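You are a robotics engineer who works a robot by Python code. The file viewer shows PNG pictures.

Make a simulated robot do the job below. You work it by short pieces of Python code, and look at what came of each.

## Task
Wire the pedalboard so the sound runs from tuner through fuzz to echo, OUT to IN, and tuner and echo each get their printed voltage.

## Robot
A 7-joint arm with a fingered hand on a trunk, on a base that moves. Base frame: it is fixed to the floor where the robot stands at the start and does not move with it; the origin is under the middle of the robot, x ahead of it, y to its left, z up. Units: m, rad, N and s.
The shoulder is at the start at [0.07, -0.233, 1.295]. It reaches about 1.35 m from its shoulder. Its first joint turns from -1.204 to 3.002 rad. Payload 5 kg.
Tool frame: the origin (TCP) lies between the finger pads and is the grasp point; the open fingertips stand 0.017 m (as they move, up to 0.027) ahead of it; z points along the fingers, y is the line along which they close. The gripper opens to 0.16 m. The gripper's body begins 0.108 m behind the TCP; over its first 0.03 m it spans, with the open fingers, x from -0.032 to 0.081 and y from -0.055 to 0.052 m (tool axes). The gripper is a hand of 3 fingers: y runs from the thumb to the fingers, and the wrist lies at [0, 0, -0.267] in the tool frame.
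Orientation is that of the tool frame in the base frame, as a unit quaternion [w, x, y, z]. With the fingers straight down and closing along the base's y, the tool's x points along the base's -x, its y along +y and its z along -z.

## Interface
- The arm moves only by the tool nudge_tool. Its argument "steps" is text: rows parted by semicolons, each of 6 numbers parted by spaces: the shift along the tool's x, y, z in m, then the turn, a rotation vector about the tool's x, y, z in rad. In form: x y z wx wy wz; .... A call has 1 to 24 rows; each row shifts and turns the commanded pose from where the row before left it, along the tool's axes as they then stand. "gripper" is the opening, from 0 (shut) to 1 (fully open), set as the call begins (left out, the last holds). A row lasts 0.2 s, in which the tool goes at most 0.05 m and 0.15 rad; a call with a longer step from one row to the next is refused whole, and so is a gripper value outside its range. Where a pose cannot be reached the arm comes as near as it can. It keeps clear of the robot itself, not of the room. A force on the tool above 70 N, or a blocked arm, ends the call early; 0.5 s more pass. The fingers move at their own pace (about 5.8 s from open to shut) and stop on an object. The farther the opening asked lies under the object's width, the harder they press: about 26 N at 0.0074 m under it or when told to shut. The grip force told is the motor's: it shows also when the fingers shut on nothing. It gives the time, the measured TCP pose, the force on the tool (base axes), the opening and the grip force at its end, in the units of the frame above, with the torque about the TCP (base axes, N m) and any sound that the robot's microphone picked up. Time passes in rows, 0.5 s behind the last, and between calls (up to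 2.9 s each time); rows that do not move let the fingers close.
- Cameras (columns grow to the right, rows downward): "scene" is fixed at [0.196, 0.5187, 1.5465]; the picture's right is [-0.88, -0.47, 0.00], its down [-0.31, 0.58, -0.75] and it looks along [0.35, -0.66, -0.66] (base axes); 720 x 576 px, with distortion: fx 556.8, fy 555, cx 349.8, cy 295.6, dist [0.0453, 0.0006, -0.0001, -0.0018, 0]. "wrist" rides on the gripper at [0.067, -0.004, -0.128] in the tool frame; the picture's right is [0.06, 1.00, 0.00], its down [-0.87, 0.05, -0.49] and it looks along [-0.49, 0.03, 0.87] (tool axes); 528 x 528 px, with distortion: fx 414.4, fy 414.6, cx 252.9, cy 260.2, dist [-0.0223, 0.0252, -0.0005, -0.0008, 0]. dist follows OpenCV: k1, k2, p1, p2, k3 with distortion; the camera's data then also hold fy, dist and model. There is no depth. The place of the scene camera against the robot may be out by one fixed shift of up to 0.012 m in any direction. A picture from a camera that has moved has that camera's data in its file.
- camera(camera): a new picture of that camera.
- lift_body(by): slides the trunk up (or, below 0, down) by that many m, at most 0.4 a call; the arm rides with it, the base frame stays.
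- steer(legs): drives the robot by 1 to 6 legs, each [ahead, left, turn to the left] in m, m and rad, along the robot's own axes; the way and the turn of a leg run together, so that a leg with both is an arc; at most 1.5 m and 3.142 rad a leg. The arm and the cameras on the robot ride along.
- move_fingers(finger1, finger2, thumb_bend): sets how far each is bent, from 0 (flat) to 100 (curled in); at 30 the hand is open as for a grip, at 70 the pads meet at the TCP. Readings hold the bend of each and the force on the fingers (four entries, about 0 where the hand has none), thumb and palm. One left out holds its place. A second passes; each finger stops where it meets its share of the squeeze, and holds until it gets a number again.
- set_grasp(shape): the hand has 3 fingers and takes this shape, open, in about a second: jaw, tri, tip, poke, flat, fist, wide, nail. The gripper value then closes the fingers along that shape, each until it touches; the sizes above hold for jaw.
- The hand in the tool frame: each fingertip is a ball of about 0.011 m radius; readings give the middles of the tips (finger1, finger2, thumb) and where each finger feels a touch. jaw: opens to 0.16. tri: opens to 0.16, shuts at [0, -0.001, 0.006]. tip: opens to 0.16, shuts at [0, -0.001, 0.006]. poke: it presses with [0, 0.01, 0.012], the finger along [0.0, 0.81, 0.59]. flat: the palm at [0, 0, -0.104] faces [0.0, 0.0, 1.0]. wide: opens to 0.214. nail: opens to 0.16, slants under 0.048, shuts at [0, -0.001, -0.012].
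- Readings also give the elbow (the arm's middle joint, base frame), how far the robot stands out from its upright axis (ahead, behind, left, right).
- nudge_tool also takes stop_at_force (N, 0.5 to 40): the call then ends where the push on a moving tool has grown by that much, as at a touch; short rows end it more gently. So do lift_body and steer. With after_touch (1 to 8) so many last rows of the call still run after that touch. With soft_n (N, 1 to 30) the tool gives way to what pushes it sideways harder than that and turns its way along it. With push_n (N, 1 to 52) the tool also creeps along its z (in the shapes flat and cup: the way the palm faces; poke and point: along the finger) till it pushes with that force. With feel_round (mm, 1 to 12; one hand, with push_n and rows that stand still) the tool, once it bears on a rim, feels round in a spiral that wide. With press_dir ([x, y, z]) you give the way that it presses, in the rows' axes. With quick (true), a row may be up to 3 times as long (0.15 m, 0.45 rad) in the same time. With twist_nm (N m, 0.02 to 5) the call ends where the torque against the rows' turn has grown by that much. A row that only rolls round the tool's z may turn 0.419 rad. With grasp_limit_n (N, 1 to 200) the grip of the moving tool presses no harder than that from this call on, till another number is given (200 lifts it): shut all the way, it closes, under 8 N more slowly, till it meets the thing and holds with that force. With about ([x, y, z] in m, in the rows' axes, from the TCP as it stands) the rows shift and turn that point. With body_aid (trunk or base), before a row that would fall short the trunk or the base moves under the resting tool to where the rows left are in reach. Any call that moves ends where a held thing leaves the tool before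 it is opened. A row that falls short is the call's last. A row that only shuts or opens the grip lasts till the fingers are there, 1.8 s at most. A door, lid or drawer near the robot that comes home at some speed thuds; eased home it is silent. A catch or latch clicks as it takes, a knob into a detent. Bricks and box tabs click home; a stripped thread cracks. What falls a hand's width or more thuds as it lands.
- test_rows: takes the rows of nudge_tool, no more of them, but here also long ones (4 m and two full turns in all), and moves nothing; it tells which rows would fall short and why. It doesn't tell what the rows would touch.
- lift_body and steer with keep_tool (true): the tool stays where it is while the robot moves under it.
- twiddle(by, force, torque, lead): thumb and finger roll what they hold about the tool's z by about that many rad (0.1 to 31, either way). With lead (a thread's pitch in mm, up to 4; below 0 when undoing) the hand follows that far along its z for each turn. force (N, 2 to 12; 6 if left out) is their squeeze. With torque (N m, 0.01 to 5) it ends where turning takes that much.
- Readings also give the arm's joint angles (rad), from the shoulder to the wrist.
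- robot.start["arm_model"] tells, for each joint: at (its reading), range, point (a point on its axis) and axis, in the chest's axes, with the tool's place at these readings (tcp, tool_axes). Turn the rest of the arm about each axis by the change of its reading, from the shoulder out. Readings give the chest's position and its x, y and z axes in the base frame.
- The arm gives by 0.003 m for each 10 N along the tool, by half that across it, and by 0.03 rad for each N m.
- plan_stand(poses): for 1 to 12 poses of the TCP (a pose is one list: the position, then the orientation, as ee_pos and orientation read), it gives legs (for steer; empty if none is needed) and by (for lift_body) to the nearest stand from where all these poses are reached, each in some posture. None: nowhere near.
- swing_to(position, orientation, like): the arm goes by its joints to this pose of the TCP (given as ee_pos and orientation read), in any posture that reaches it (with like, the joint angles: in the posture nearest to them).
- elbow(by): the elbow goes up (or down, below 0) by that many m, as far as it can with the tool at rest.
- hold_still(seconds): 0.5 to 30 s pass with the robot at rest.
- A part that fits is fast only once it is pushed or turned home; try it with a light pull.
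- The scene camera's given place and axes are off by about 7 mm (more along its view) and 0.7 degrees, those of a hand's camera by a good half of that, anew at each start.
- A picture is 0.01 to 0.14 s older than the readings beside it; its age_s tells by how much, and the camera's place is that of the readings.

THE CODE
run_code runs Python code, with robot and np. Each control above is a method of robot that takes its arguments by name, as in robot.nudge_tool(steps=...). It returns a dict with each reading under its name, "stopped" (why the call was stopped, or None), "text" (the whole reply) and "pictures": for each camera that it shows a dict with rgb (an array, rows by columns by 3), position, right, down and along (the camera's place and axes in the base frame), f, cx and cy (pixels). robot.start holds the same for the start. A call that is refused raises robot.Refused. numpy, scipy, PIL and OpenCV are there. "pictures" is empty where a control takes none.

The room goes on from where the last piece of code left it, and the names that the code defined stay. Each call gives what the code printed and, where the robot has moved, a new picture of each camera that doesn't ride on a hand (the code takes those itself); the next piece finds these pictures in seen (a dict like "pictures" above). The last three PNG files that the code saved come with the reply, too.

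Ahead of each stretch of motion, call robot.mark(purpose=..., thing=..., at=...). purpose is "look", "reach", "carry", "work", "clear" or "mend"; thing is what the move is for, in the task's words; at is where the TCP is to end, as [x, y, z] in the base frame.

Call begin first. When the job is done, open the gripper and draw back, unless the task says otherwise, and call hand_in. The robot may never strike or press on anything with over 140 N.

Request:
begin()

```text
The code runs in /workdir/runs/start0.
time_s: 0.0
ee_pos: [0.5392, -0.5924, 1.1148]
orientation: [-0.001, 0.001, 1.0, 0.001]
wrist_force: [-1.0, 0.2, -0.9]
torque: [0.02, 0.0, 0.0]
finger_gap: 0.1598
gripper_force: 0.1
shape: jaw
bend: [30.0, 30.0, 30.0]
finger forces: [0.0, 0.0, 0.0, 0.0, 0.1, 0.1]
fingertips: [[0.0152, 0.0902, 0.0069], [-0.0153, 0.0899, 0.0077], [0.0, -0.0916, 0.0051]]
joint angles: [-0.101, 2.082, 0.087, 2.082, -1.281, 0.421, 0.623]
elbow: [0.1365, -0.7201, 1.5704]
trunk travel left (down, up): [-0.685, 0.255]
robot x, y, heading: [0.0016, 0.0018, -0.001]
stands out: [0.6, 0.28, 0.28, 0.83]
chest position: [0.0024, -0.0071, 1.2953]
chest axes: [[1.0, 0.0, -0.0024], [0.0, 1.0, 0.0058], [0.0024, -0.0058, 1.0]]
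at 0 s; pictures: scene
```

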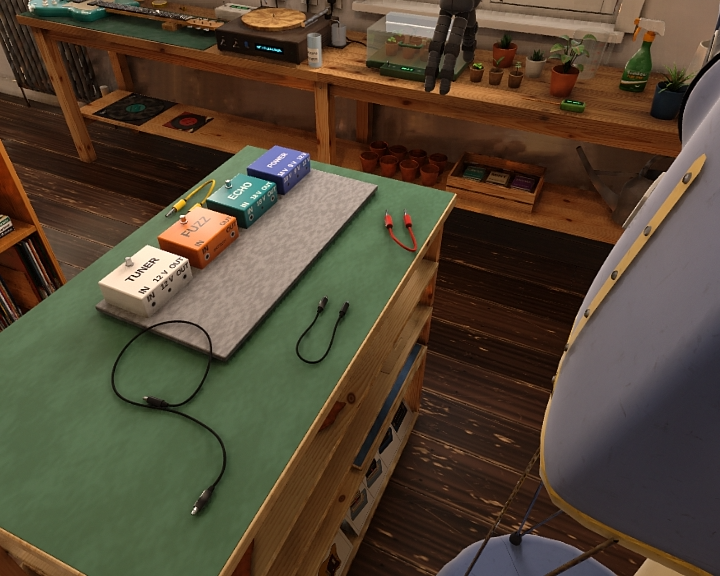

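```python
from PIL import Image
import cv2
print(robot.start.keys())
for k,v in robot.start.items():
    if k not in('pictures','text'): print(k,v)
s=robot.start['pictures']['scene']
print({k:v for k,v in s.items() if k!='rgb'})
r=robot.camera(camera='wrist')
w=r['pictures']['wrist']
print({k:v for k,v in w.items() if k!='rgb'})
Image.fromarray(w['rgb']).save('w0.png')
im=Image.fromarray(s['rgb'])
im.crop((80,130,340,340)).resize((1300,1050),Image.LANCZOS).save('s1.png')
```

```text
dict_keys(['stopped', 'text', 'time_s', 'ee_pos', 'orientation', 'wrist_force', 'torque', 'finger_gap', 'gripper_force', 'shape', 'bend', 'finger forces', 'fingertips', 'joint angles', 'elbow', 'trunk travel left (down, up)', 'robot x, y, heading', 'stands out', 'chest position', 'chest axes', 'pictures', 'arm_model'])
stopped None
time_s 0.0
ee_pos [0.5392, -0.5924, 1.1148]
orientation [-0.001, 0.001, 1.0, 0.001]
wrist_force [-1.0, 0.2, -0.9]
torque [0.02, 0.0, 0.0]
finger_gap 0.1598
gripper_force 0.1
shape jaw
bend [30.0, 30.0, 30.0]
finger forces [0.0, 0.0, 0.0, 0.0, 0.1, 0.1]
fingertips [[0.0152, 0.0902, 0.0069], [-0.0153, 0.0899, 0.0077], [0.0, -0.0916, 0.0051]]
joint angles [-0.101, 2.082, 0.087, 2.082, -1.281, 0.421, 0.623]
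elbow [0.1365, -0.7201, 1.5704]
trunk travel left (down, up) [-0.685, 0.255]
robot x, y, heading [0.0016, 0.0018, -0.001]
stands out [0.6, 0.28, 0.28, 0.83]
chest position [0.0024, -0.0071, 1.2953]
chest axes [[1.0, 0.0, -0.0024], [0.0, 1.0, 0.0058], [0.0024, -0.0058, 1.0]]
arm_model {'at': [-0.10193, 2.08288, 0.08709, 2.082, -1.28177, 0.42062, 0.62273], 'range': [[-1.15192, 2.96706], [-0.40143, 2.56563], [-2.56563, 2.56563], [0.03491, 2.51327], [-1.46608, 1.46608], [-2.00713, 2.00713], [-3.00197, 3.00197]], 'point': [[0.0669, -0.1378, 0.0015], [0.0669, -0.2257, 0.002], [0.0751, -0.3721, 0.085], [0.1319, -0.7121, 0.2778], [0.5114, -0.5438, 0.1825], [0.5341, -0.576, 0.0969], [0.5343, -0.5765, 0.0419]], 'axis': [[0.0, -1.0, 0.0058], [-0.995, 0.0006, 0.0994], [0.0487, -0.8689, 0.4927], [-0.0002, 0.4932, 0.8699], [0.5312, -0.737, 0.418], [0.8121, 0.5835, -0.0031], [0.0036, -0.0104, -0.9999]], 'slides': [False, False, False, False, False, False, False], 'tcp': [0.5351, -0.5787, -0.1699], 'tool_axes': [[-1.0, -0.0004, -0.0036], [-0.0004, 0.9999, -0.0104], [0.0036, -0.0104, -0.9999]]}
{'position': array([0.196 , 0.5187, 1.5465]), 'right': array([-0.8849, -0.4657,  0.    ]), 'down': array([-0.3079,  0.585 , -0.7503]), 'along': array([ 0.3494, -0.664 , -0.6611]), 'f': 556.8, 'cx': 349.8, 'cy': 295.6, 'fy': 555.0, 'dist': array([ 0.0453,  0.0006, -0.0001, -0.0018,  0.    ]), 'model': 'radial', 'age_s': 0.089}
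{'position': array([ 0.4731, -0.5968,  1.2421]), 'right': array([-0.0621,  0.998 ,  0.0027]), 'down': array([0.8697, 0.0528, 0.4907]), 'along': array([ 0.4896,  0.0328, -0.8713]), 'f': 414.4, 'cx': 252.9, 'cy': 260.2, 'fy': 414.6, 'dist': array([-0.0223,  0.0252, -0.0005, -0.0008,  0.    ]), 'model': 'radial', 'age_s': 0.044}
at 0 s; pictures: w0.png, s1.png
```

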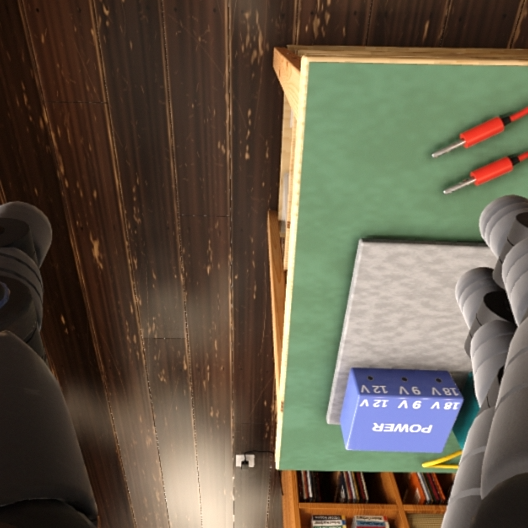

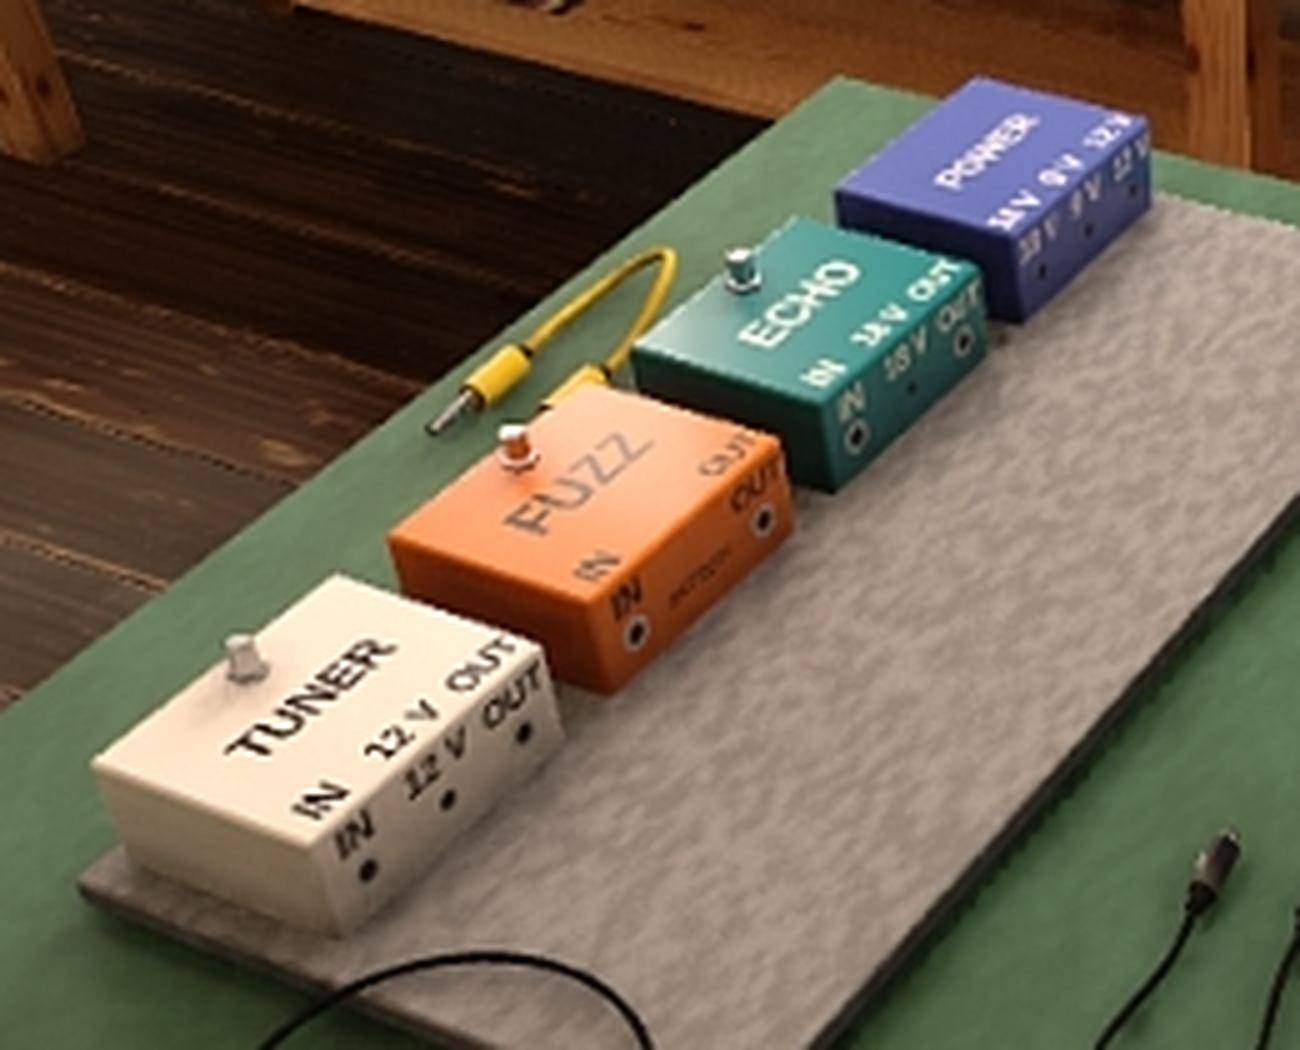

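```python
from scipy.spatial.transform import Rotation as Rot
from PIL import ImageDraw
np.set_printoptions(precision=4,suppress=True,linewidth=150)
def K(c): return np.array([[c['f'],0,c['cx']],[0,c['fy'],c['cy']],[0,0,1.]])
def Rc(c):
    M=np.array([c['right'],c['down'],c['along']],float); U,_,V=np.linalg.svd(M); return U@V
def ray(c,uv):
    p=cv2.undistortPoints(np.array([[uv]],float),K(c),np.array(c['dist'],float))[0,0]
    d=Rc(c).T@np.array([p[0],p[1],1]); return np.array(c['position'],float),d/np.linalg.norm(d)
def onz(c,uv,z):
    o,d=ray(c,uv); return o+d*(z-o[2])/d[2]
def onplane(c,uv,p0,n):
    o,d=ray(c,uv); return o+d*np.dot(np.array(p0)-o,n)/np.dot(d,n)
def proj(c,P):
    P=np.atleast_2d(np.array(P,float)); Q=(P-c['position'])@Rc(c).T
    return cv2.projectPoints(Q,np.zeros(3),np.zeros(3),K(c),np.array(c['dist'],float))[0][:,0]
def tri(obs):
    A=np.zeros((3,3));b=np.zeros(3);rs=[ray(c,uv) for c,uv in obs]
    for o,d in rs:
        M=np.eye(3)-np.outer(d,d);A+=M;b+=M@o
    P=np.linalg.solve(A,b)
    return P,[float(np.linalg.norm(np.cross(P-o,d))) for o,d in rs]
def snap(cam,n=4):
    cs=[robot.camera(camera=cam)['pictures'][cam] for i in range(n)]
    c=dict(cs[-1]); c['rgb']=np.mean([x['rgb'].astype(float) for x in cs],0).round().astype(np.uint8); return c
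def zoom(c,box,name,sc=None,marks=(),grid=10,gamma=1):
    x0,y0,x1,y1=[int(v) for v in box]
    if sc is None: sc=max(1,int(1100/max(x1-x0,y1-y0)))
    rgb=c['rgb']
    if gamma!=1: rgb=(255*(rgb/255.)**gamma).astype(np.uint8)
    im=Image.fromarray(rgb).crop((x0,y0,x1,y1)).resize(((x1-x0)*sc,(y1-y0)*sc),Image.BICUBIC)
    d=ImageDraw.Draw(im)
    for x in range((x0//grid+1)*grid,x1,grid):
        X=(x-x0+.5)*sc; d.line([X,0,X,8],fill='cyan'); d.text((X-8,10),str(x),fill='cyan')
        for y in range((y0//grid+1)*grid,y1,grid):
            Y=(y-y0+.5)*sc; d.ellipse([X-1,Y-1,X+1,Y+1],fill='cyan')
    for y in range((y0//grid+1)*grid,y1,grid):
        Y=(y-y0+.5)*sc; d.line([0,Y,8,Y],fill='cyan'); d.text((10,Y-5),str(y),fill='cyan')
    for u,v in marks:
        X=(u-x0+.5)*sc;Y=(v-y0+.5)*sc
        d.line([X-6,Y,X+6,Y],fill='magenta');d.line([X,Y-6,X,Y+6],fill='magenta')
    im.save(name); print(name,'origin',x0,y0,'scale',sc)
S0=snap('scene',8); W0=snap('wrist',8)
print(robot.camera(camera='scene').get('time_s'))
zoom(S0,(235,135,325,205),'a.png')
zoom(W0,(320,350,480,480),'b.png')
zoom(S0,(365,175,465,265),'c.png')
```

```text
None
a.png origin 235 135 scale 12
b.png origin 320 350 scale 6
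c.png origin 365 175 scale 11
at 0 s; pictures: a.png, b.png, c.png
```

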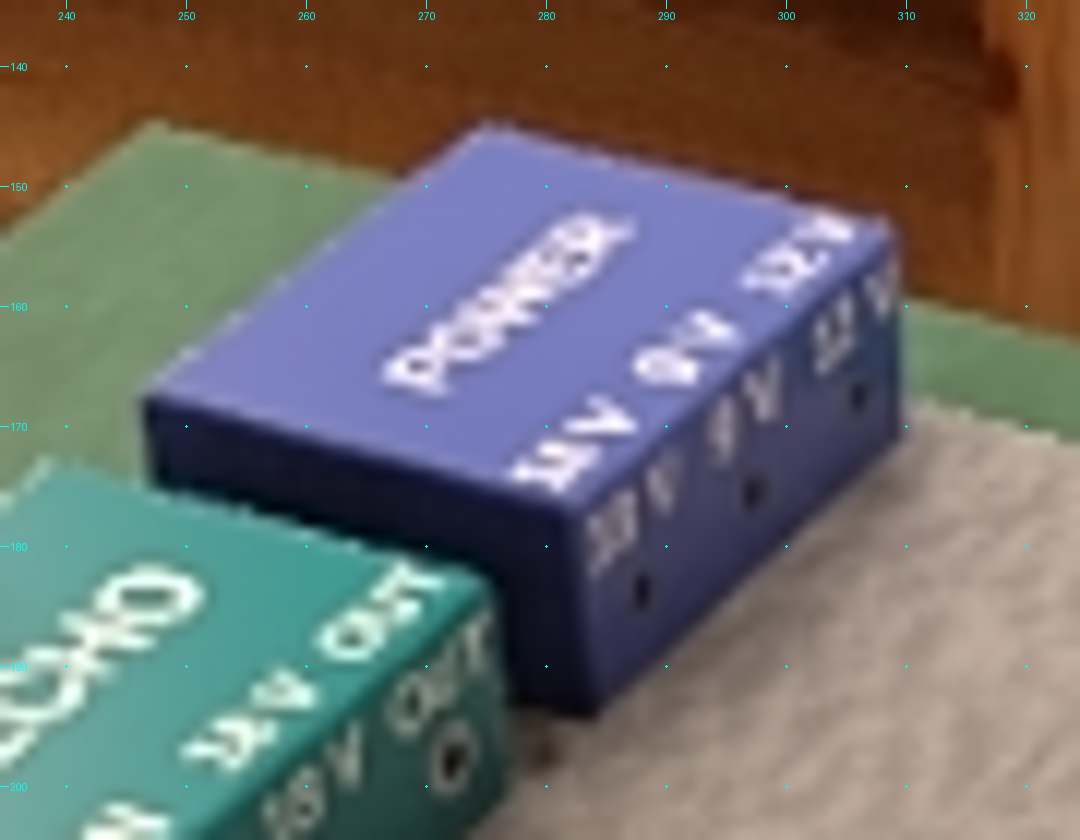

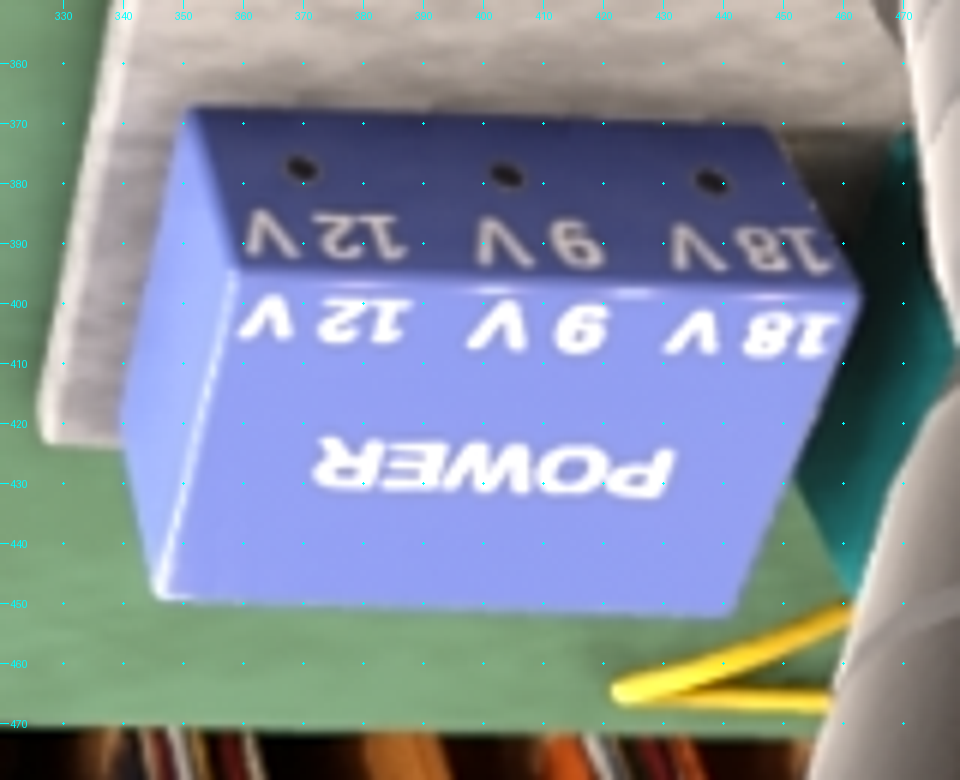

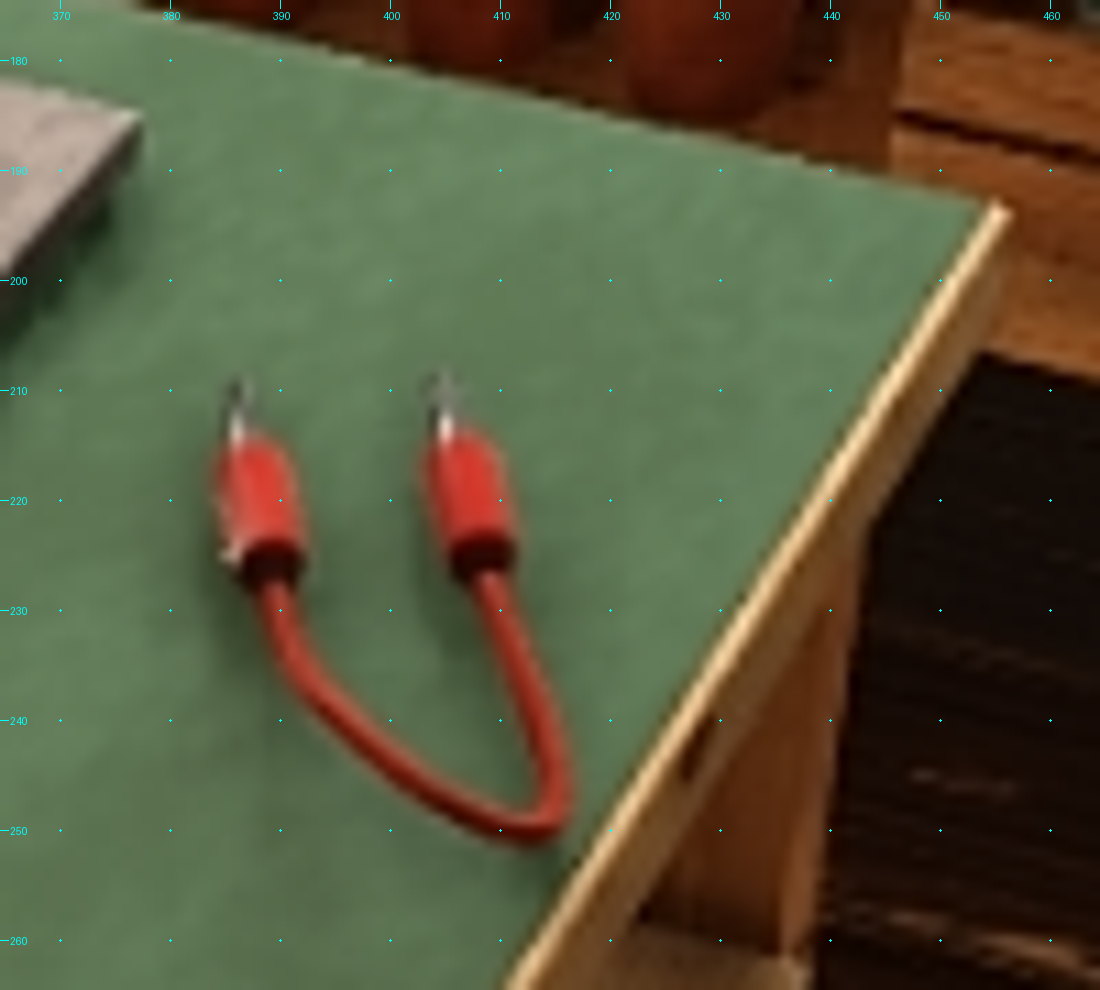

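```python
for n,a,b in [('12',(306,167.4),(369.7,377.4)),('9',(297.2,175.5),(403.8,378.6)),('18',(288.1,183.7),(438,379.7)),
 ('top fl',(282,176.7),(463,398)),('top fr',(309,153.3),(358.3,394.3)),('top br',(275.5,144.5),(345.5,449.5)),('top bl',(246.2,167.5),(442,452)),
 ('bot fl',(284,194.3),(447.5,370.3)),('bot fr',(309.8,171),(351,367)),('board',(377.3,185),(361,241)),('table fr',(454,193),(309,63)),('table br',(247.5,144.5),(280,470)),
 ('tipA',(386,209.3),(444,192)),('tipB',(404.6,208.6),(432,156))]:
    print(n,*tri([(S0,a),(W0,b)]))
zoom(S0,(90,235,200,325),'a.png')
zoom(S0,(150,165,290,275),'b.png')
zoom(W0,(418,95,528,205),'c.png')
```

```text
12 [ 0.8076 -0.447   0.9193] [0.012237546249596538, 0.012237546249596621]
9 [ 0.8077 -0.4086  0.9181] [0.011713108568047952, 0.011713108568047966]
18 [ 0.8073 -0.3699  0.9176] [0.011383882306351213, 0.011383882306351066]
top fl [ 0.8089 -0.3521  0.9422] [0.0120748410956755, 0.012074841095675488]
top fr [ 0.8087 -0.4652  0.9444] [0.013143706700853528, 0.013143706700853611]
top br [ 0.8986 -0.4631  0.9447] [0.013319731457241931, 0.013319731457241907]
top bl [ 0.8993 -0.3479  0.9417] [0.012355805882949517, 0.012355805882949534]
bot fl [ 0.808  -0.352   0.9009] [0.011021876590915728, 0.011021876590916]
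bot fr [ 0.8088 -0.464   0.9023] [0.01174020094820138, 0.011740200948201546]
board [ 0.6463 -0.4844  0.9041] [0.008479205133076491, 0.008479205133076392]
table fr [ 0.495  -0.5515  0.8952] [0.001156666618651906, 0.0011566666186519625]
table br [ 1.0288 -0.5236  0.8869] [0.014205058960535647, 0.01420505896053584]
tipA [ 0.5951 -0.4174  0.8955] [0.006124997324847967, 0.006124997324848161]
tipB [ 0.5622 -0.438   0.8966] [0.004540109951190178, 0.004540109951190267]
a.png origin 90 235 scale 10
b.png origin 150 165 scale 7
c.png origin 418 95 scale 10
at 0 s; pictures: a.png, b.png, c.png
```

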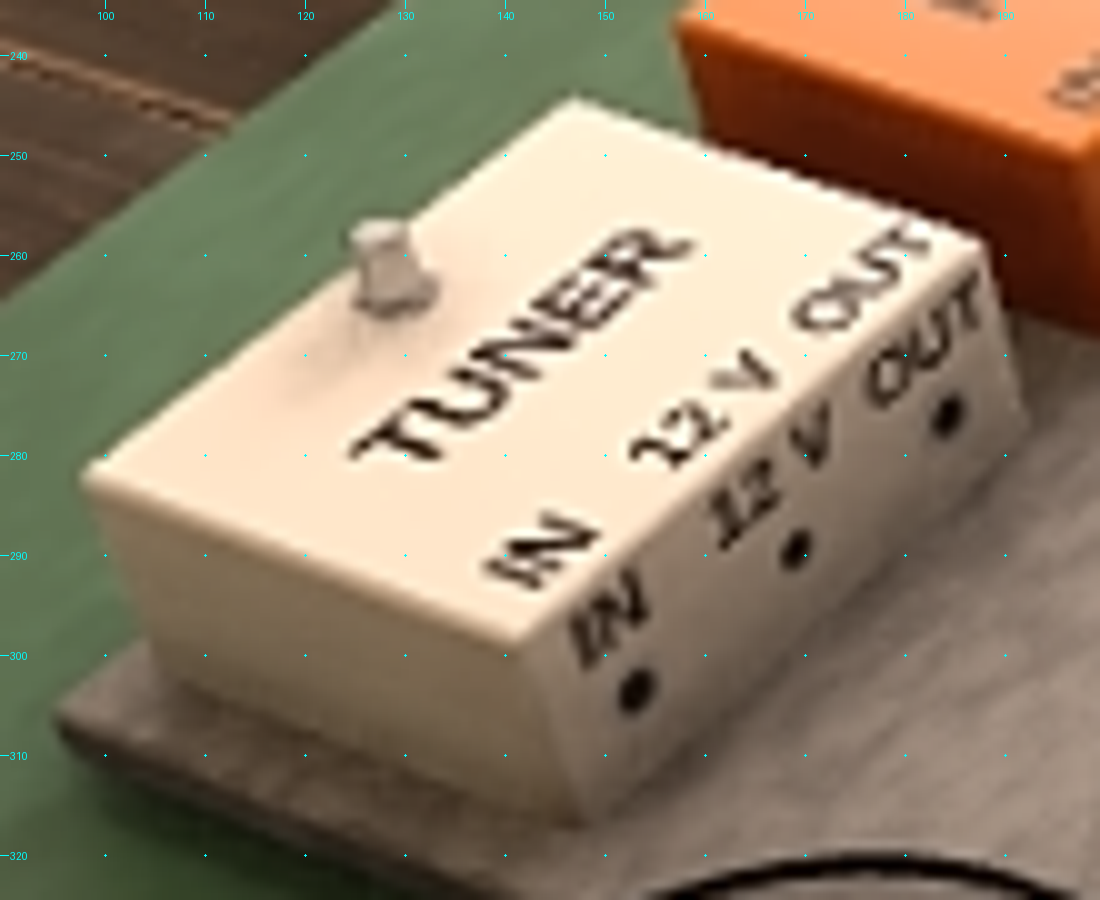

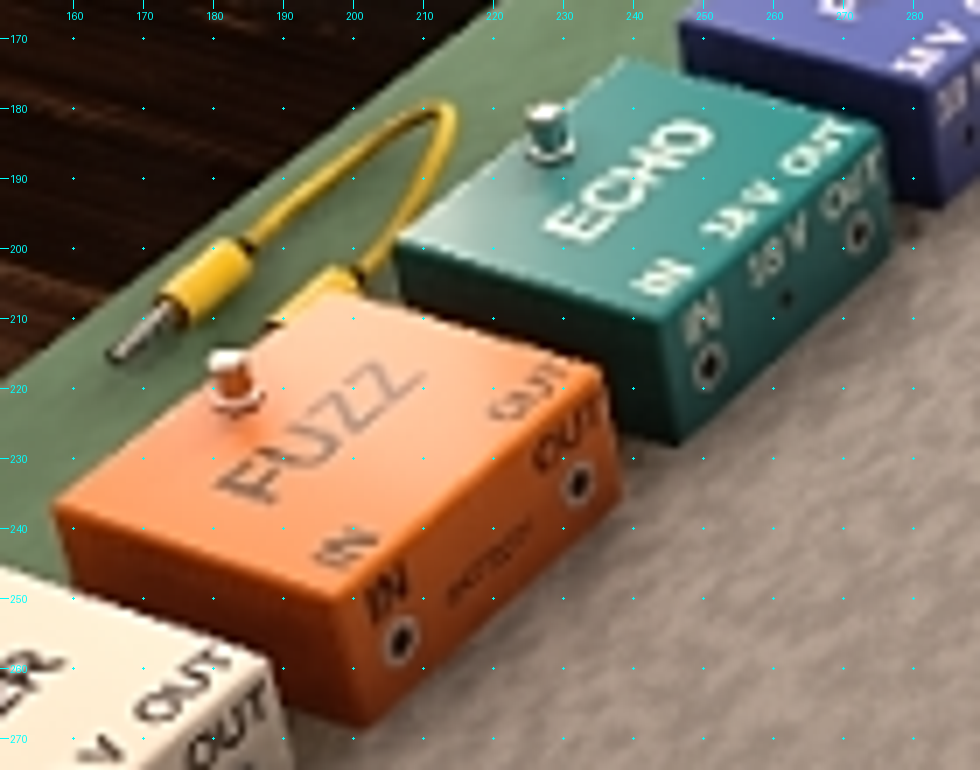

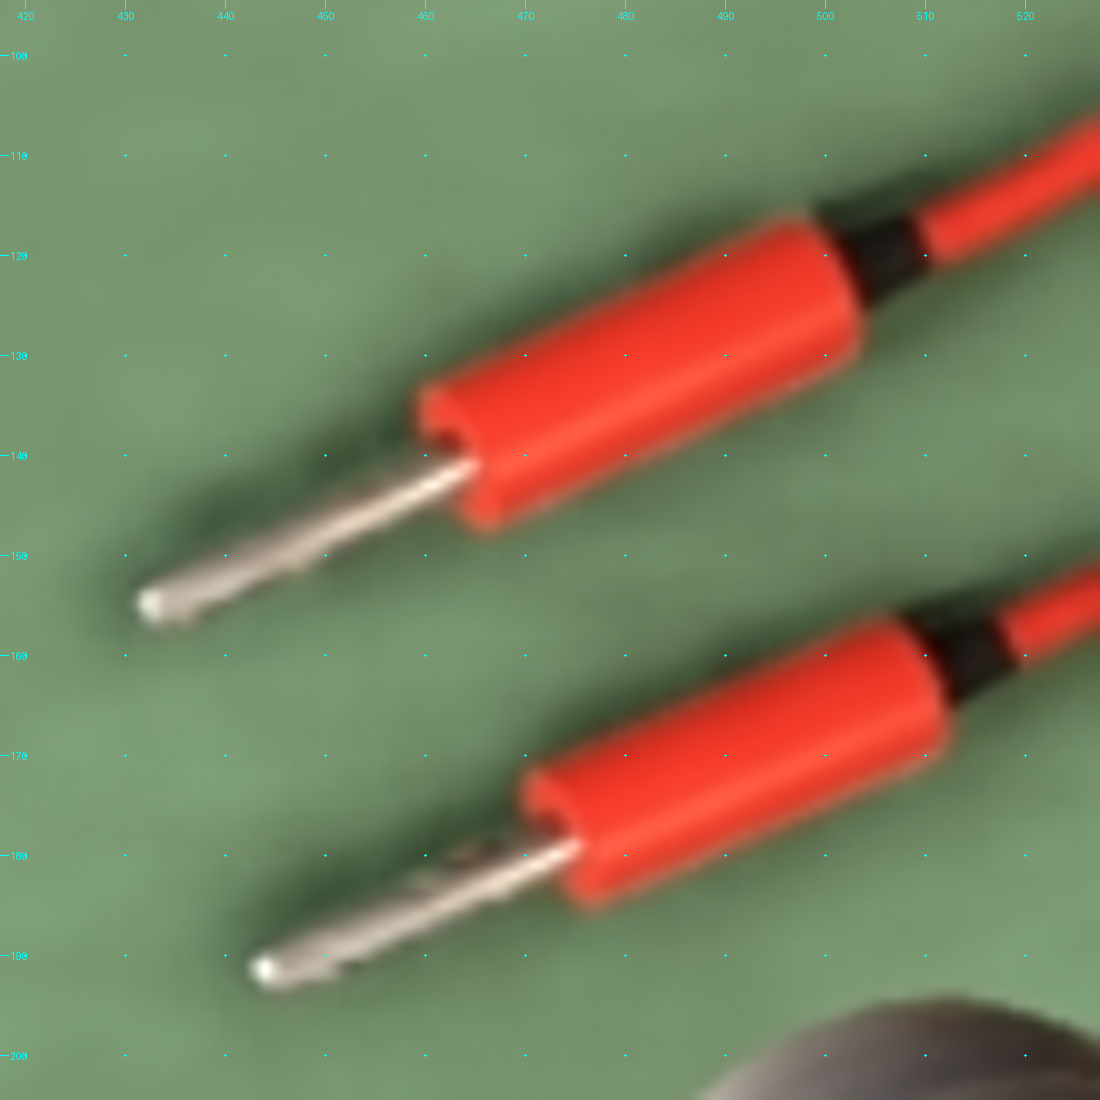

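```python
zoom(S0,(280,285,365,370),'a.png',gamma=.7)
zoom(S0,(95,310,245,525),'b.png',gamma=.7)
```

```text
a.png origin 280 285 scale 12
b.png origin 95 310 scale 5
at 0 s; pictures: a.png, b.png
```

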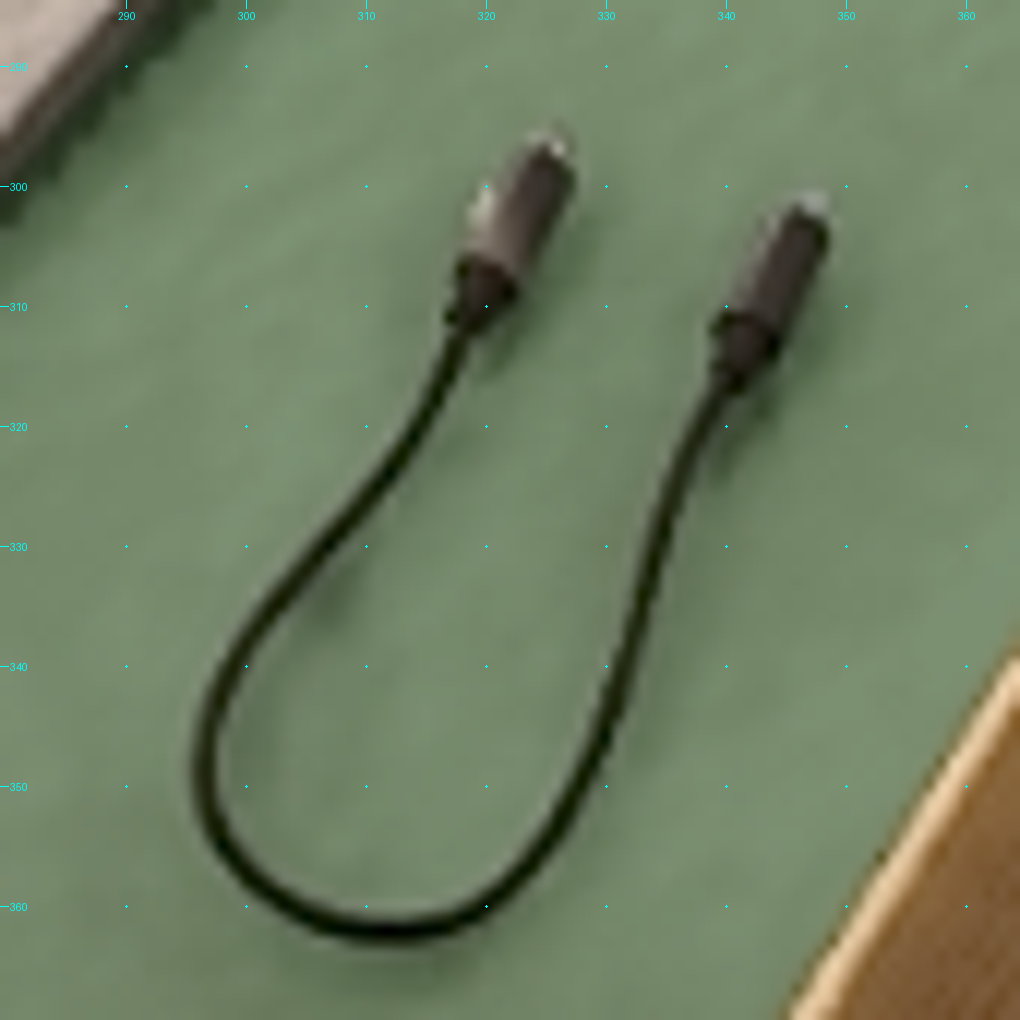

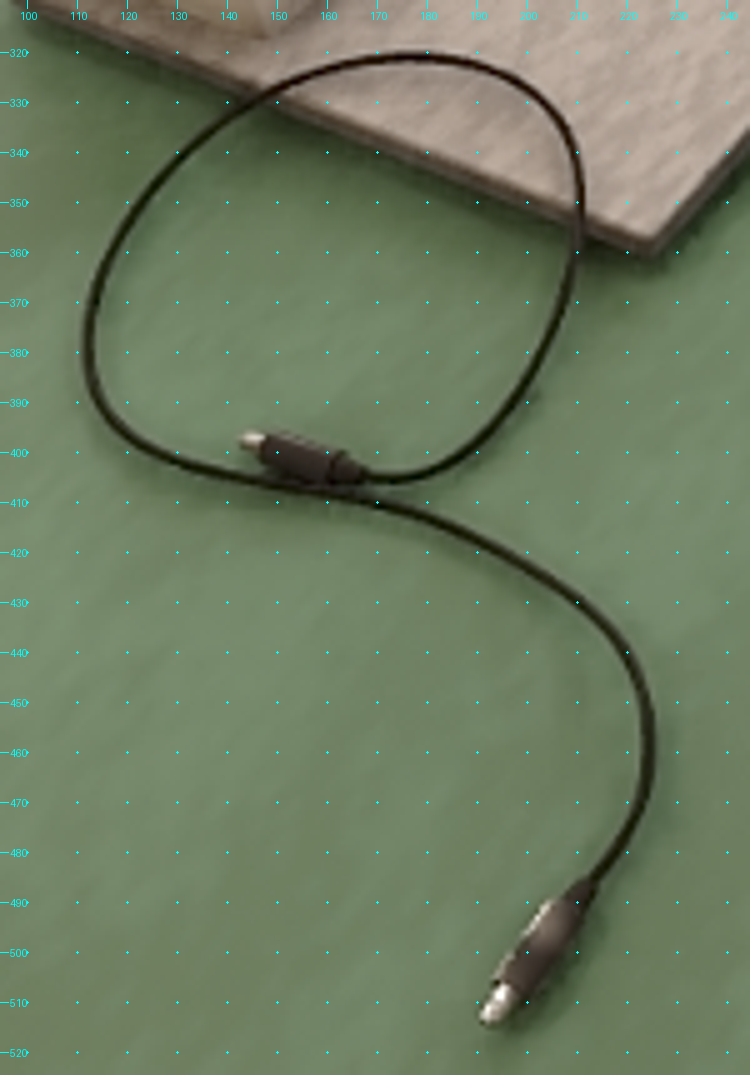

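```python
Spx={'T_IN':(153.1,303.7),'T_12':(169,289.5),'T_OUT':(184.2,276.1),'F_IN':(206.8,256),'F_OUT':(232.2,233.6),'E_IN':(250.8,217),'E_18':(261.8,207.2),'E_OUT':(272.2,197.8),'P_18':(288.1,183.7),'P_9':(297.2,175.5),'P_12':(306,167.4)}
for k,v in Spx.items(): print(k,onz(S0,v,0.918))
print('board',[onz(S0,v,0.901) for v in [(95,305.5),(225,357),(377.3,185)]])
def path(pts,z):
    P=np.array([onz(S0,p,z) for p in pts]); print(P, 'len',np.linalg.norm(np.diff(P,axis=0),axis=1).sum())
print('red');path([(386,209.3),(386.7,216),(389.2,225.5),(391,235),(400,244),(411,250),(415,247),(413,237),(408.4,225),(405.7,215),(404.6,208.6)],0.895)
print('yellow');path([(165.3,215.7),(174,208.5),(183.5,200.5),(195,189),(207,181),(213.5,180.5),(211,190),(205,200),(199,204.5),(189,212)],0.895)
print('short');path([(326,295.5),(325,298.5),(320,308.5),(313,323),(300,338),(296.5,349),(301,358),(312,362),(323,357),(330,345),(335,327),(341.6,313),(346.5,303.5),(347.5,300.5)],0.893)
print('long');path([(142.5,397),(147,398),(161,403),(178,405),(195,395),(207,372),(210.5,345),(200,327),(178,321),(150,327),(125,348),(112,378),(120,397),(150,406),(180,412),(210,430),(224,455),(220,477),(208,491),(196,508),(192,513.5)],0.893)
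for n,a in [('A',[(443,192),(472.5,178),(508.5,163),(518,159)]),('B',[(431.5,155.5),(462.5,140),(500,123.3),(510,118.5)])]:
    P=np.array([onz(W0,p,0.895) for p in a]);print(n,P,np.linalg.norm(np.diff(P,axis=0),axis=1))
print('table',[onz(S0,v,0.888) for v in [(454,193),(247.5,144.5),(218,575),(0,527),(0,338)]])
```

```text
T_IN [0.8088 0.0584 0.918 ]
T_12 [0.8104 0.018  0.918 ]
T_OUT [ 0.8116 -0.0225  0.918 ]
F_IN [ 0.8139 -0.0878  0.918 ]
F_OUT [ 0.8161 -0.1681  0.918 ]
E_IN [ 0.8183 -0.2331  0.918 ]
E_18 [ 0.8196 -0.274   0.918 ]
E_OUT [ 0.8211 -0.3151  0.918 ]
P_18 [ 0.823  -0.3807  0.918 ]
P_9 [ 0.8244 -0.421   0.918 ]
P_12 [ 0.8262 -0.4624  0.918 ]
board [array([0.9084, 0.0947, 0.901 ]), array([0.6412, 0.0887, 0.901 ]), array([ 0.6588, -0.4944,  0.901 ])]
red
[[ 0.6024 -0.4206  0.895 ]
 [ 0.5901 -0.3977  0.895 ]
 [ 0.5706 -0.3679  0.895 ]
 [ 0.5532 -0.3387  0.895 ]
 [ 0.5246 -0.319   0.895 ]
 [ 0.4975 -0.3107  0.895 ]
 [ 0.4944 -0.3235  0.895 ]
 [ 0.5111 -0.3529  0.895 ]
 [ 0.5362 -0.388   0.895 ]
 [ 0.5562 -0.4199  0.895 ]
 [ 0.5682 -0.4417  0.895 ]] len 0.3112831457261399
yellow
[[ 1.0011 -0.1806  0.895 ]
 [ 1.0039 -0.2107  0.895 ]
 [ 1.0074 -0.2453  0.895 ]
 [ 1.0169 -0.2953  0.895 ]
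 [ 1.0158 -0.3362  0.895 ]
 [ 1.0043 -0.3451  0.895 ]
 [ 0.9829 -0.3088  0.895 ]
 [ 0.9679 -0.2689  0.895 ]
 [ 0.9676 -0.2483  0.895 ]
 [ 0.9671 -0.215   0.895 ]] len 0.31011067883942683
short
[[ 0.5789 -0.1182  0.893 ]
 [ 0.5765 -0.1104  0.893 ]
 [ 0.5712 -0.0837  0.893 ]
 [ 0.5636 -0.047   0.893 ]
 [ 0.5644 -0.0069  0.893 ]
 [ 0.5564  0.0167  0.893 ]
 [ 0.5399  0.0299  0.893 ]
 [ 0.5203  0.0291  0.893 ]
 [ 0.5104  0.012   0.893 ]
 [ 0.5134 -0.0159  0.893 ]
 [ 0.5262 -0.0558  0.893 ]
 [ 0.5328 -0.0911  0.893 ]
 [ 0.5367 -0.1164  0.893 ]
 [ 0.5389 -0.1242  0.893 ]] len 0.33800200191443885
long
[[0.7043 0.2019 0.893 ]
 [0.6973 0.2003 0.893 ]
 [0.673  0.198  0.893 ]
 [0.649  0.1896 0.893 ]
 [0.6392 0.1641 0.893 ]
 [0.652  0.1209 0.893 ]
 [0.6832 0.0731 0.893 ]
 [0.7247 0.0483 0.893 ]
 [0.7664 0.0539 0.893 ]
 [0.7974 0.0863 0.893 ]
 [0.7986 0.1407 0.893 ]
 [0.7703 0.1956 0.893 ]
 [0.7331 0.2168 0.893 ]
 [0.6832 0.2093 0.893 ]
 [0.6382 0.1979 0.893 ]
 [0.5811 0.2026 0.893 ]
 [0.5395 0.2255 0.893 ]
 [0.524  0.2537 0.893 ]
 [0.5253 0.2761 0.893 ]
 [0.5239 0.3006 0.893 ]
 [0.5236 0.3084 0.893 ]] len 0.7693092449267698
A [[ 0.5889 -0.4201  0.895 ]
 [ 0.5747 -0.398   0.895 ]
 [ 0.5598 -0.3714  0.895 ]
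 [ 0.556  -0.3645  0.895 ]] [0.0263 0.0305 0.0078]
B [[ 0.5576 -0.4392  0.895 ]
 [ 0.5432 -0.4168  0.895 ]
 [ 0.5282 -0.3904  0.895 ]
 [ 0.524  -0.3836  0.895 ]] [0.0266 0.0305 0.008 ]
table [array([ 0.4994, -0.5632,  0.888 ]), array([ 1.0505, -0.5416,  0.888 ]), array([0.4525, 0.3497, 0.888 ]), array([0.7176, 0.422 , 0.888 ]), array([0.9955, 0.2125, 0.888 ])]
at 0 s; pictures: none, as the robot has not moved
```

```python
from scipy.spatial.transform import Slerp
from scipy.interpolate import CubicSpline, PchipInterpolator
last=dict(robot.start)
def q2R(q): return Rot.from_quat([q[1],q[2],q[3],q[0]]).as_matrix()
def R2q(R): x,y,z,w=Rot.from_matrix(R).as_quat(); return [w,x,y,z]
RD=np.diag([-1.,1,-1])
def Ry(psi,pitch=0,roll=0): return Rot.from_euler('ZYX',[psi,pitch,roll],degrees=True).as_matrix()@RD
def pose(r=None):
    r=r or last; return np.array(r['ee_pos'],float),q2R(r['orientation'])
def ypr(R): return Rot.from_matrix(R@RD).as_euler('ZYX',degrees=True)
def rep(r,full=False):
    global last
    last=r
    if full: print(r['text']); return r
    p,R=pose(r)
    print('t',r['time_s'],'p',p,'ypr',ypr(R).round(2),'F',r['wrist_force'],'T',r['torque'],'gap',r['finger_gap'],'gf',r['gripper_force'],'ff',r['finger forces'],'STOP:',r['stopped'])
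    for k in r:
        if k not in robot.start: print('  ',k,':',r[k])
    return r
def rows_from(poses,p0=None,R0=None):
    if p0 is None: p0,R0=pose()
    out=[]
    for p,R in poses:
        out.append(np.r_[R0.T@(p-p0),Rot.from_matrix(R0.T@R).as_rotvec()]); p0,R0=p,R
    return np.array(out)
def fmt(rows): return '; '.join(' '.join('%.5f'%v for v in r) for r in rows)
def plan(wps,v=0.04,w=0.13,nmin=2,start=None):
    # wps: list of (pos,(yaw,pitch,roll)); smooth path through them
    p0,R0=start or pose(); e0=ypr(R0)
    X=[np.r_[p0,e0]]+[np.r_[np.array(p,float),np.array(e if np.ndim(e) else [e,0,0],float)] for p,e in wps]
    X=np.array(X)
    if abs(X[0,3]-X[1,3])>250: X[0,3]+=360*np.sign(X[1,3]-X[0,3])
    def cost(D): return np.maximum(np.linalg.norm(D[:,:3],axis=1)/v,np.radians(np.linalg.norm(D[:,3:],axis=1))/w)
    s=np.r_[0,np.cumsum(cost(np.diff(X,axis=0))+1e-6)]
    f=PchipInterpolator(s,X); ss=np.linspace(0,s[-1],600); Y=f(ss)
    L=np.r_[0,np.cumsum(cost(np.diff(Y,axis=0))+1e-9)]
    n=max(nmin,int(np.ceil(L[-1]+1)))
    wt=np.ones(n)
    if n>2: wt[0]=wt[-1]=.5
    Z=f(np.interp(np.cumsum(wt)/wt.sum()*L[-1],L,ss))
    return rows_from([(z[:3],Ry(*z[3:])) for z in Z],p0,R0)
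def run(rows,**kw):
    rows=list(rows)
    n=int(np.ceil(len(rows)/24))
    for ch in np.array_split(np.array(rows),n):
        r=rep(robot.nudge_tool(steps=fmt(ch),**kw))
        if r['stopped']: break
    return r
def test(rows): print(len(rows),robot.test_rows(steps=fmt(rows))['text'])
V={}
def wsnap(name,n=6):
    c=snap('wrist',n); c['p'],c['R']=pose(); c['tips']=np.array(last['fingertips']); c['q']=last['joint angles']; V[name]=c; return c
W0['p'],W0['R']=pose(); W0['tips']=np.array(last['fingertips']); V['w0']=W0
rows=plan([((0.572,-0.385,1.00),-59)])
test(rows)
robot.mark(purpose='reach',thing='red patch lead, first plug',at=[0.572,-0.385,0.90])
r=rep(robot.set_grasp(shape='nail'),True)
r=run(rows,gripper=0.25); print(r['text'])
c=wsnap('w1'); zoom(c,(0,0,528,528),'a.png',grid=50)
```

```text
9 every row is in reach
fingertips at the last pose, as now bent (base frame): [[0.641, -0.324, 0.994], [0.656, -0.35, 0.994], [0.493, -0.431, 0.996]]
time_s: 0.9
ee_pos: [0.5391, -0.5929, 1.1146]
orientation: [-0.001, 0.001, 1.0, 0.001]
wrist_force: [-0.3, -0.6, 0.9]
torque: [-0.01, 0.02, 0.0]
finger_gap: 0.1598
gripper_force: 0.1
shape: nail
bend: [30.0, 30.0, 30.0]
finger forces: [0.0, 0.0, 0.0, 0.0, 0.1, 0.1]
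fingertips: [[0.0152, 0.0902, 0.0069], [-0.0153, 0.0899, 0.0077], [0.0, -0.0916, 0.0051]]
joint angles: [-0.103, 2.082, 0.087, 2.08, -1.283, 0.422, 0.621]
elbow: [0.1365, -0.7201, 1.5704]
trunk travel left (down, up): [-0.685, 0.255]
robot x, y, heading: [0.0016, 0.0018, -0.001]
stands out: [0.6, 0.28, 0.28, 0.83]
chest position: [0.0024, -0.0071, 1.2952]
chest axes: [[1.0, 0.0, -0.0024], [0.0, 1.0, 0.0058], [0.0024, -0.0058, 1.0]]
t 3.8 p [ 0.5721 -0.3838  0.9993] ypr [-58.98  -0.36   0.07] F [0.1, -0.4, -0.2] T [-0.03, 0.03, -0.01] gap 0.0398 gf 0.0 ff [0.0, 0.1, 0.0, 0.0, 0.1, 0.1] STOP: None
   joints allow a turn about the tool's z of : [0.873, -5.061]
time_s: 3.8
ee_pos: [0.5721, -0.3838, 0.9993]
orientation: [0.003, 0.492, 0.87, -0.001]
wrist_force: [0.1, -0.4, -0.2]
torque: [-0.03, 0.03, -0.01]
finger_gap: 0.0398
gripper_force: 0.0
shape: nail
bend: [65.0, 65.0, 50.0]
finger forces: [0.0, 0.1, 0.0, 0.0, 0.1, 0.1]
fingertips: [[0.0145, 0.0301, -0.0123], [-0.0151, 0.03, -0.0123], [0.0004, -0.0316, -0.0126]]
joint angles: [-0.632, 2.262, 0.466, 2.269, -1.011, 0.227, 2.166]
elbow: [0.3171, -0.6554, 1.5739]
joints allow a turn about the tool's z of: [0.873, -5.061]
trunk travel left (down, up): [-0.685, 0.255]
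robot x, y, heading: [0.0016, 0.0018, -0.001]
stands out: [0.664, 0.28, 0.28, 0.762]
chest position: [0.0036, -0.0051, 1.2948]
chest axes: [[1.0, 0.0001, -0.0033], [-0.0001, 1.0, 0.0048], [0.0033, -0.0048, 1.0]]
a.png origin 0 0 scale 2
at 4 s; pictures: scene, a.png
```

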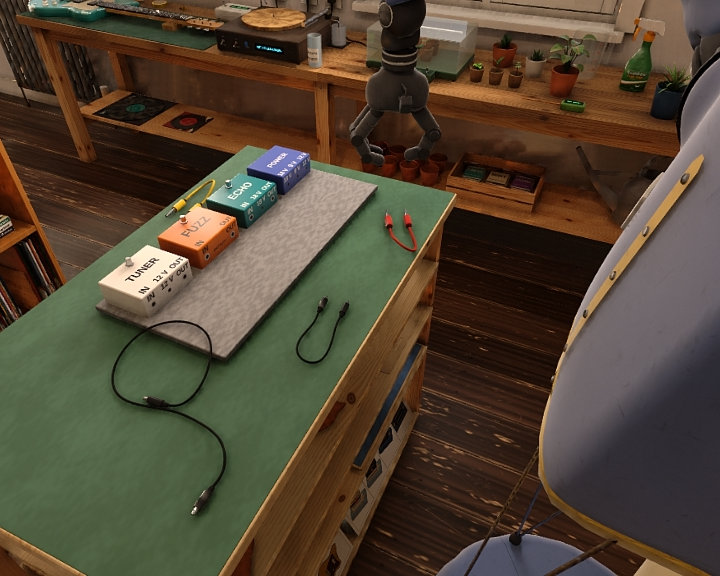

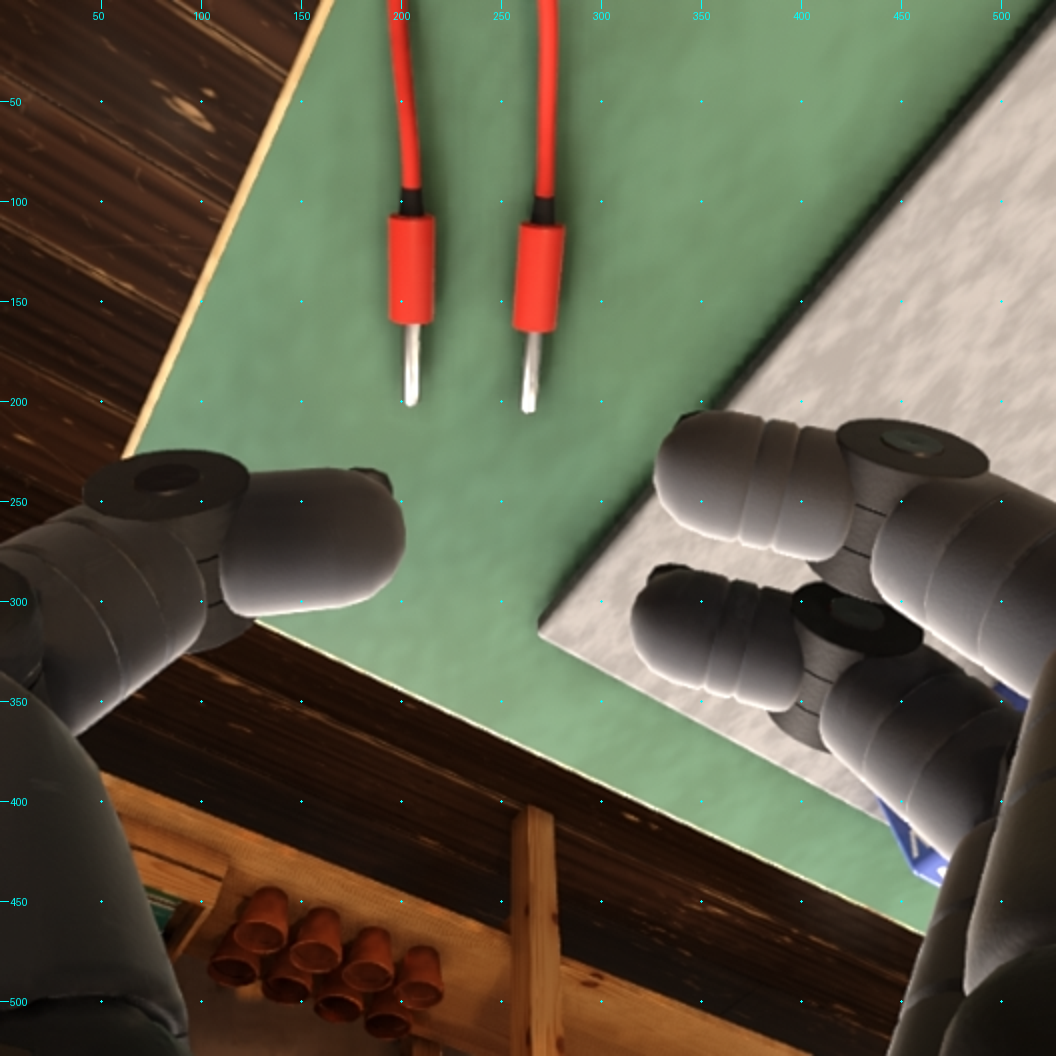

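```python
S1=snap('scene',8)
p,R=pose(); tipsW=p+np.array(last['fingertips'])@R.T
zoom(S1,(330,40,460,180),'a.png',marks=proj(S1,tipsW),gamma=.6)
zoom(V['w1'],(175,85,305,215),'b.png')
zoom(V['w1'],(20,160,528,400),'c.png',marks=proj(V['w1'],tipsW),gamma=.6,grid=20)
```

```text
a.png origin 330 40 scale 7
b.png origin 175 85 scale 8
c.png origin 20 160 scale 2
at 4 s; pictures: a.png, b.png, c.png
```

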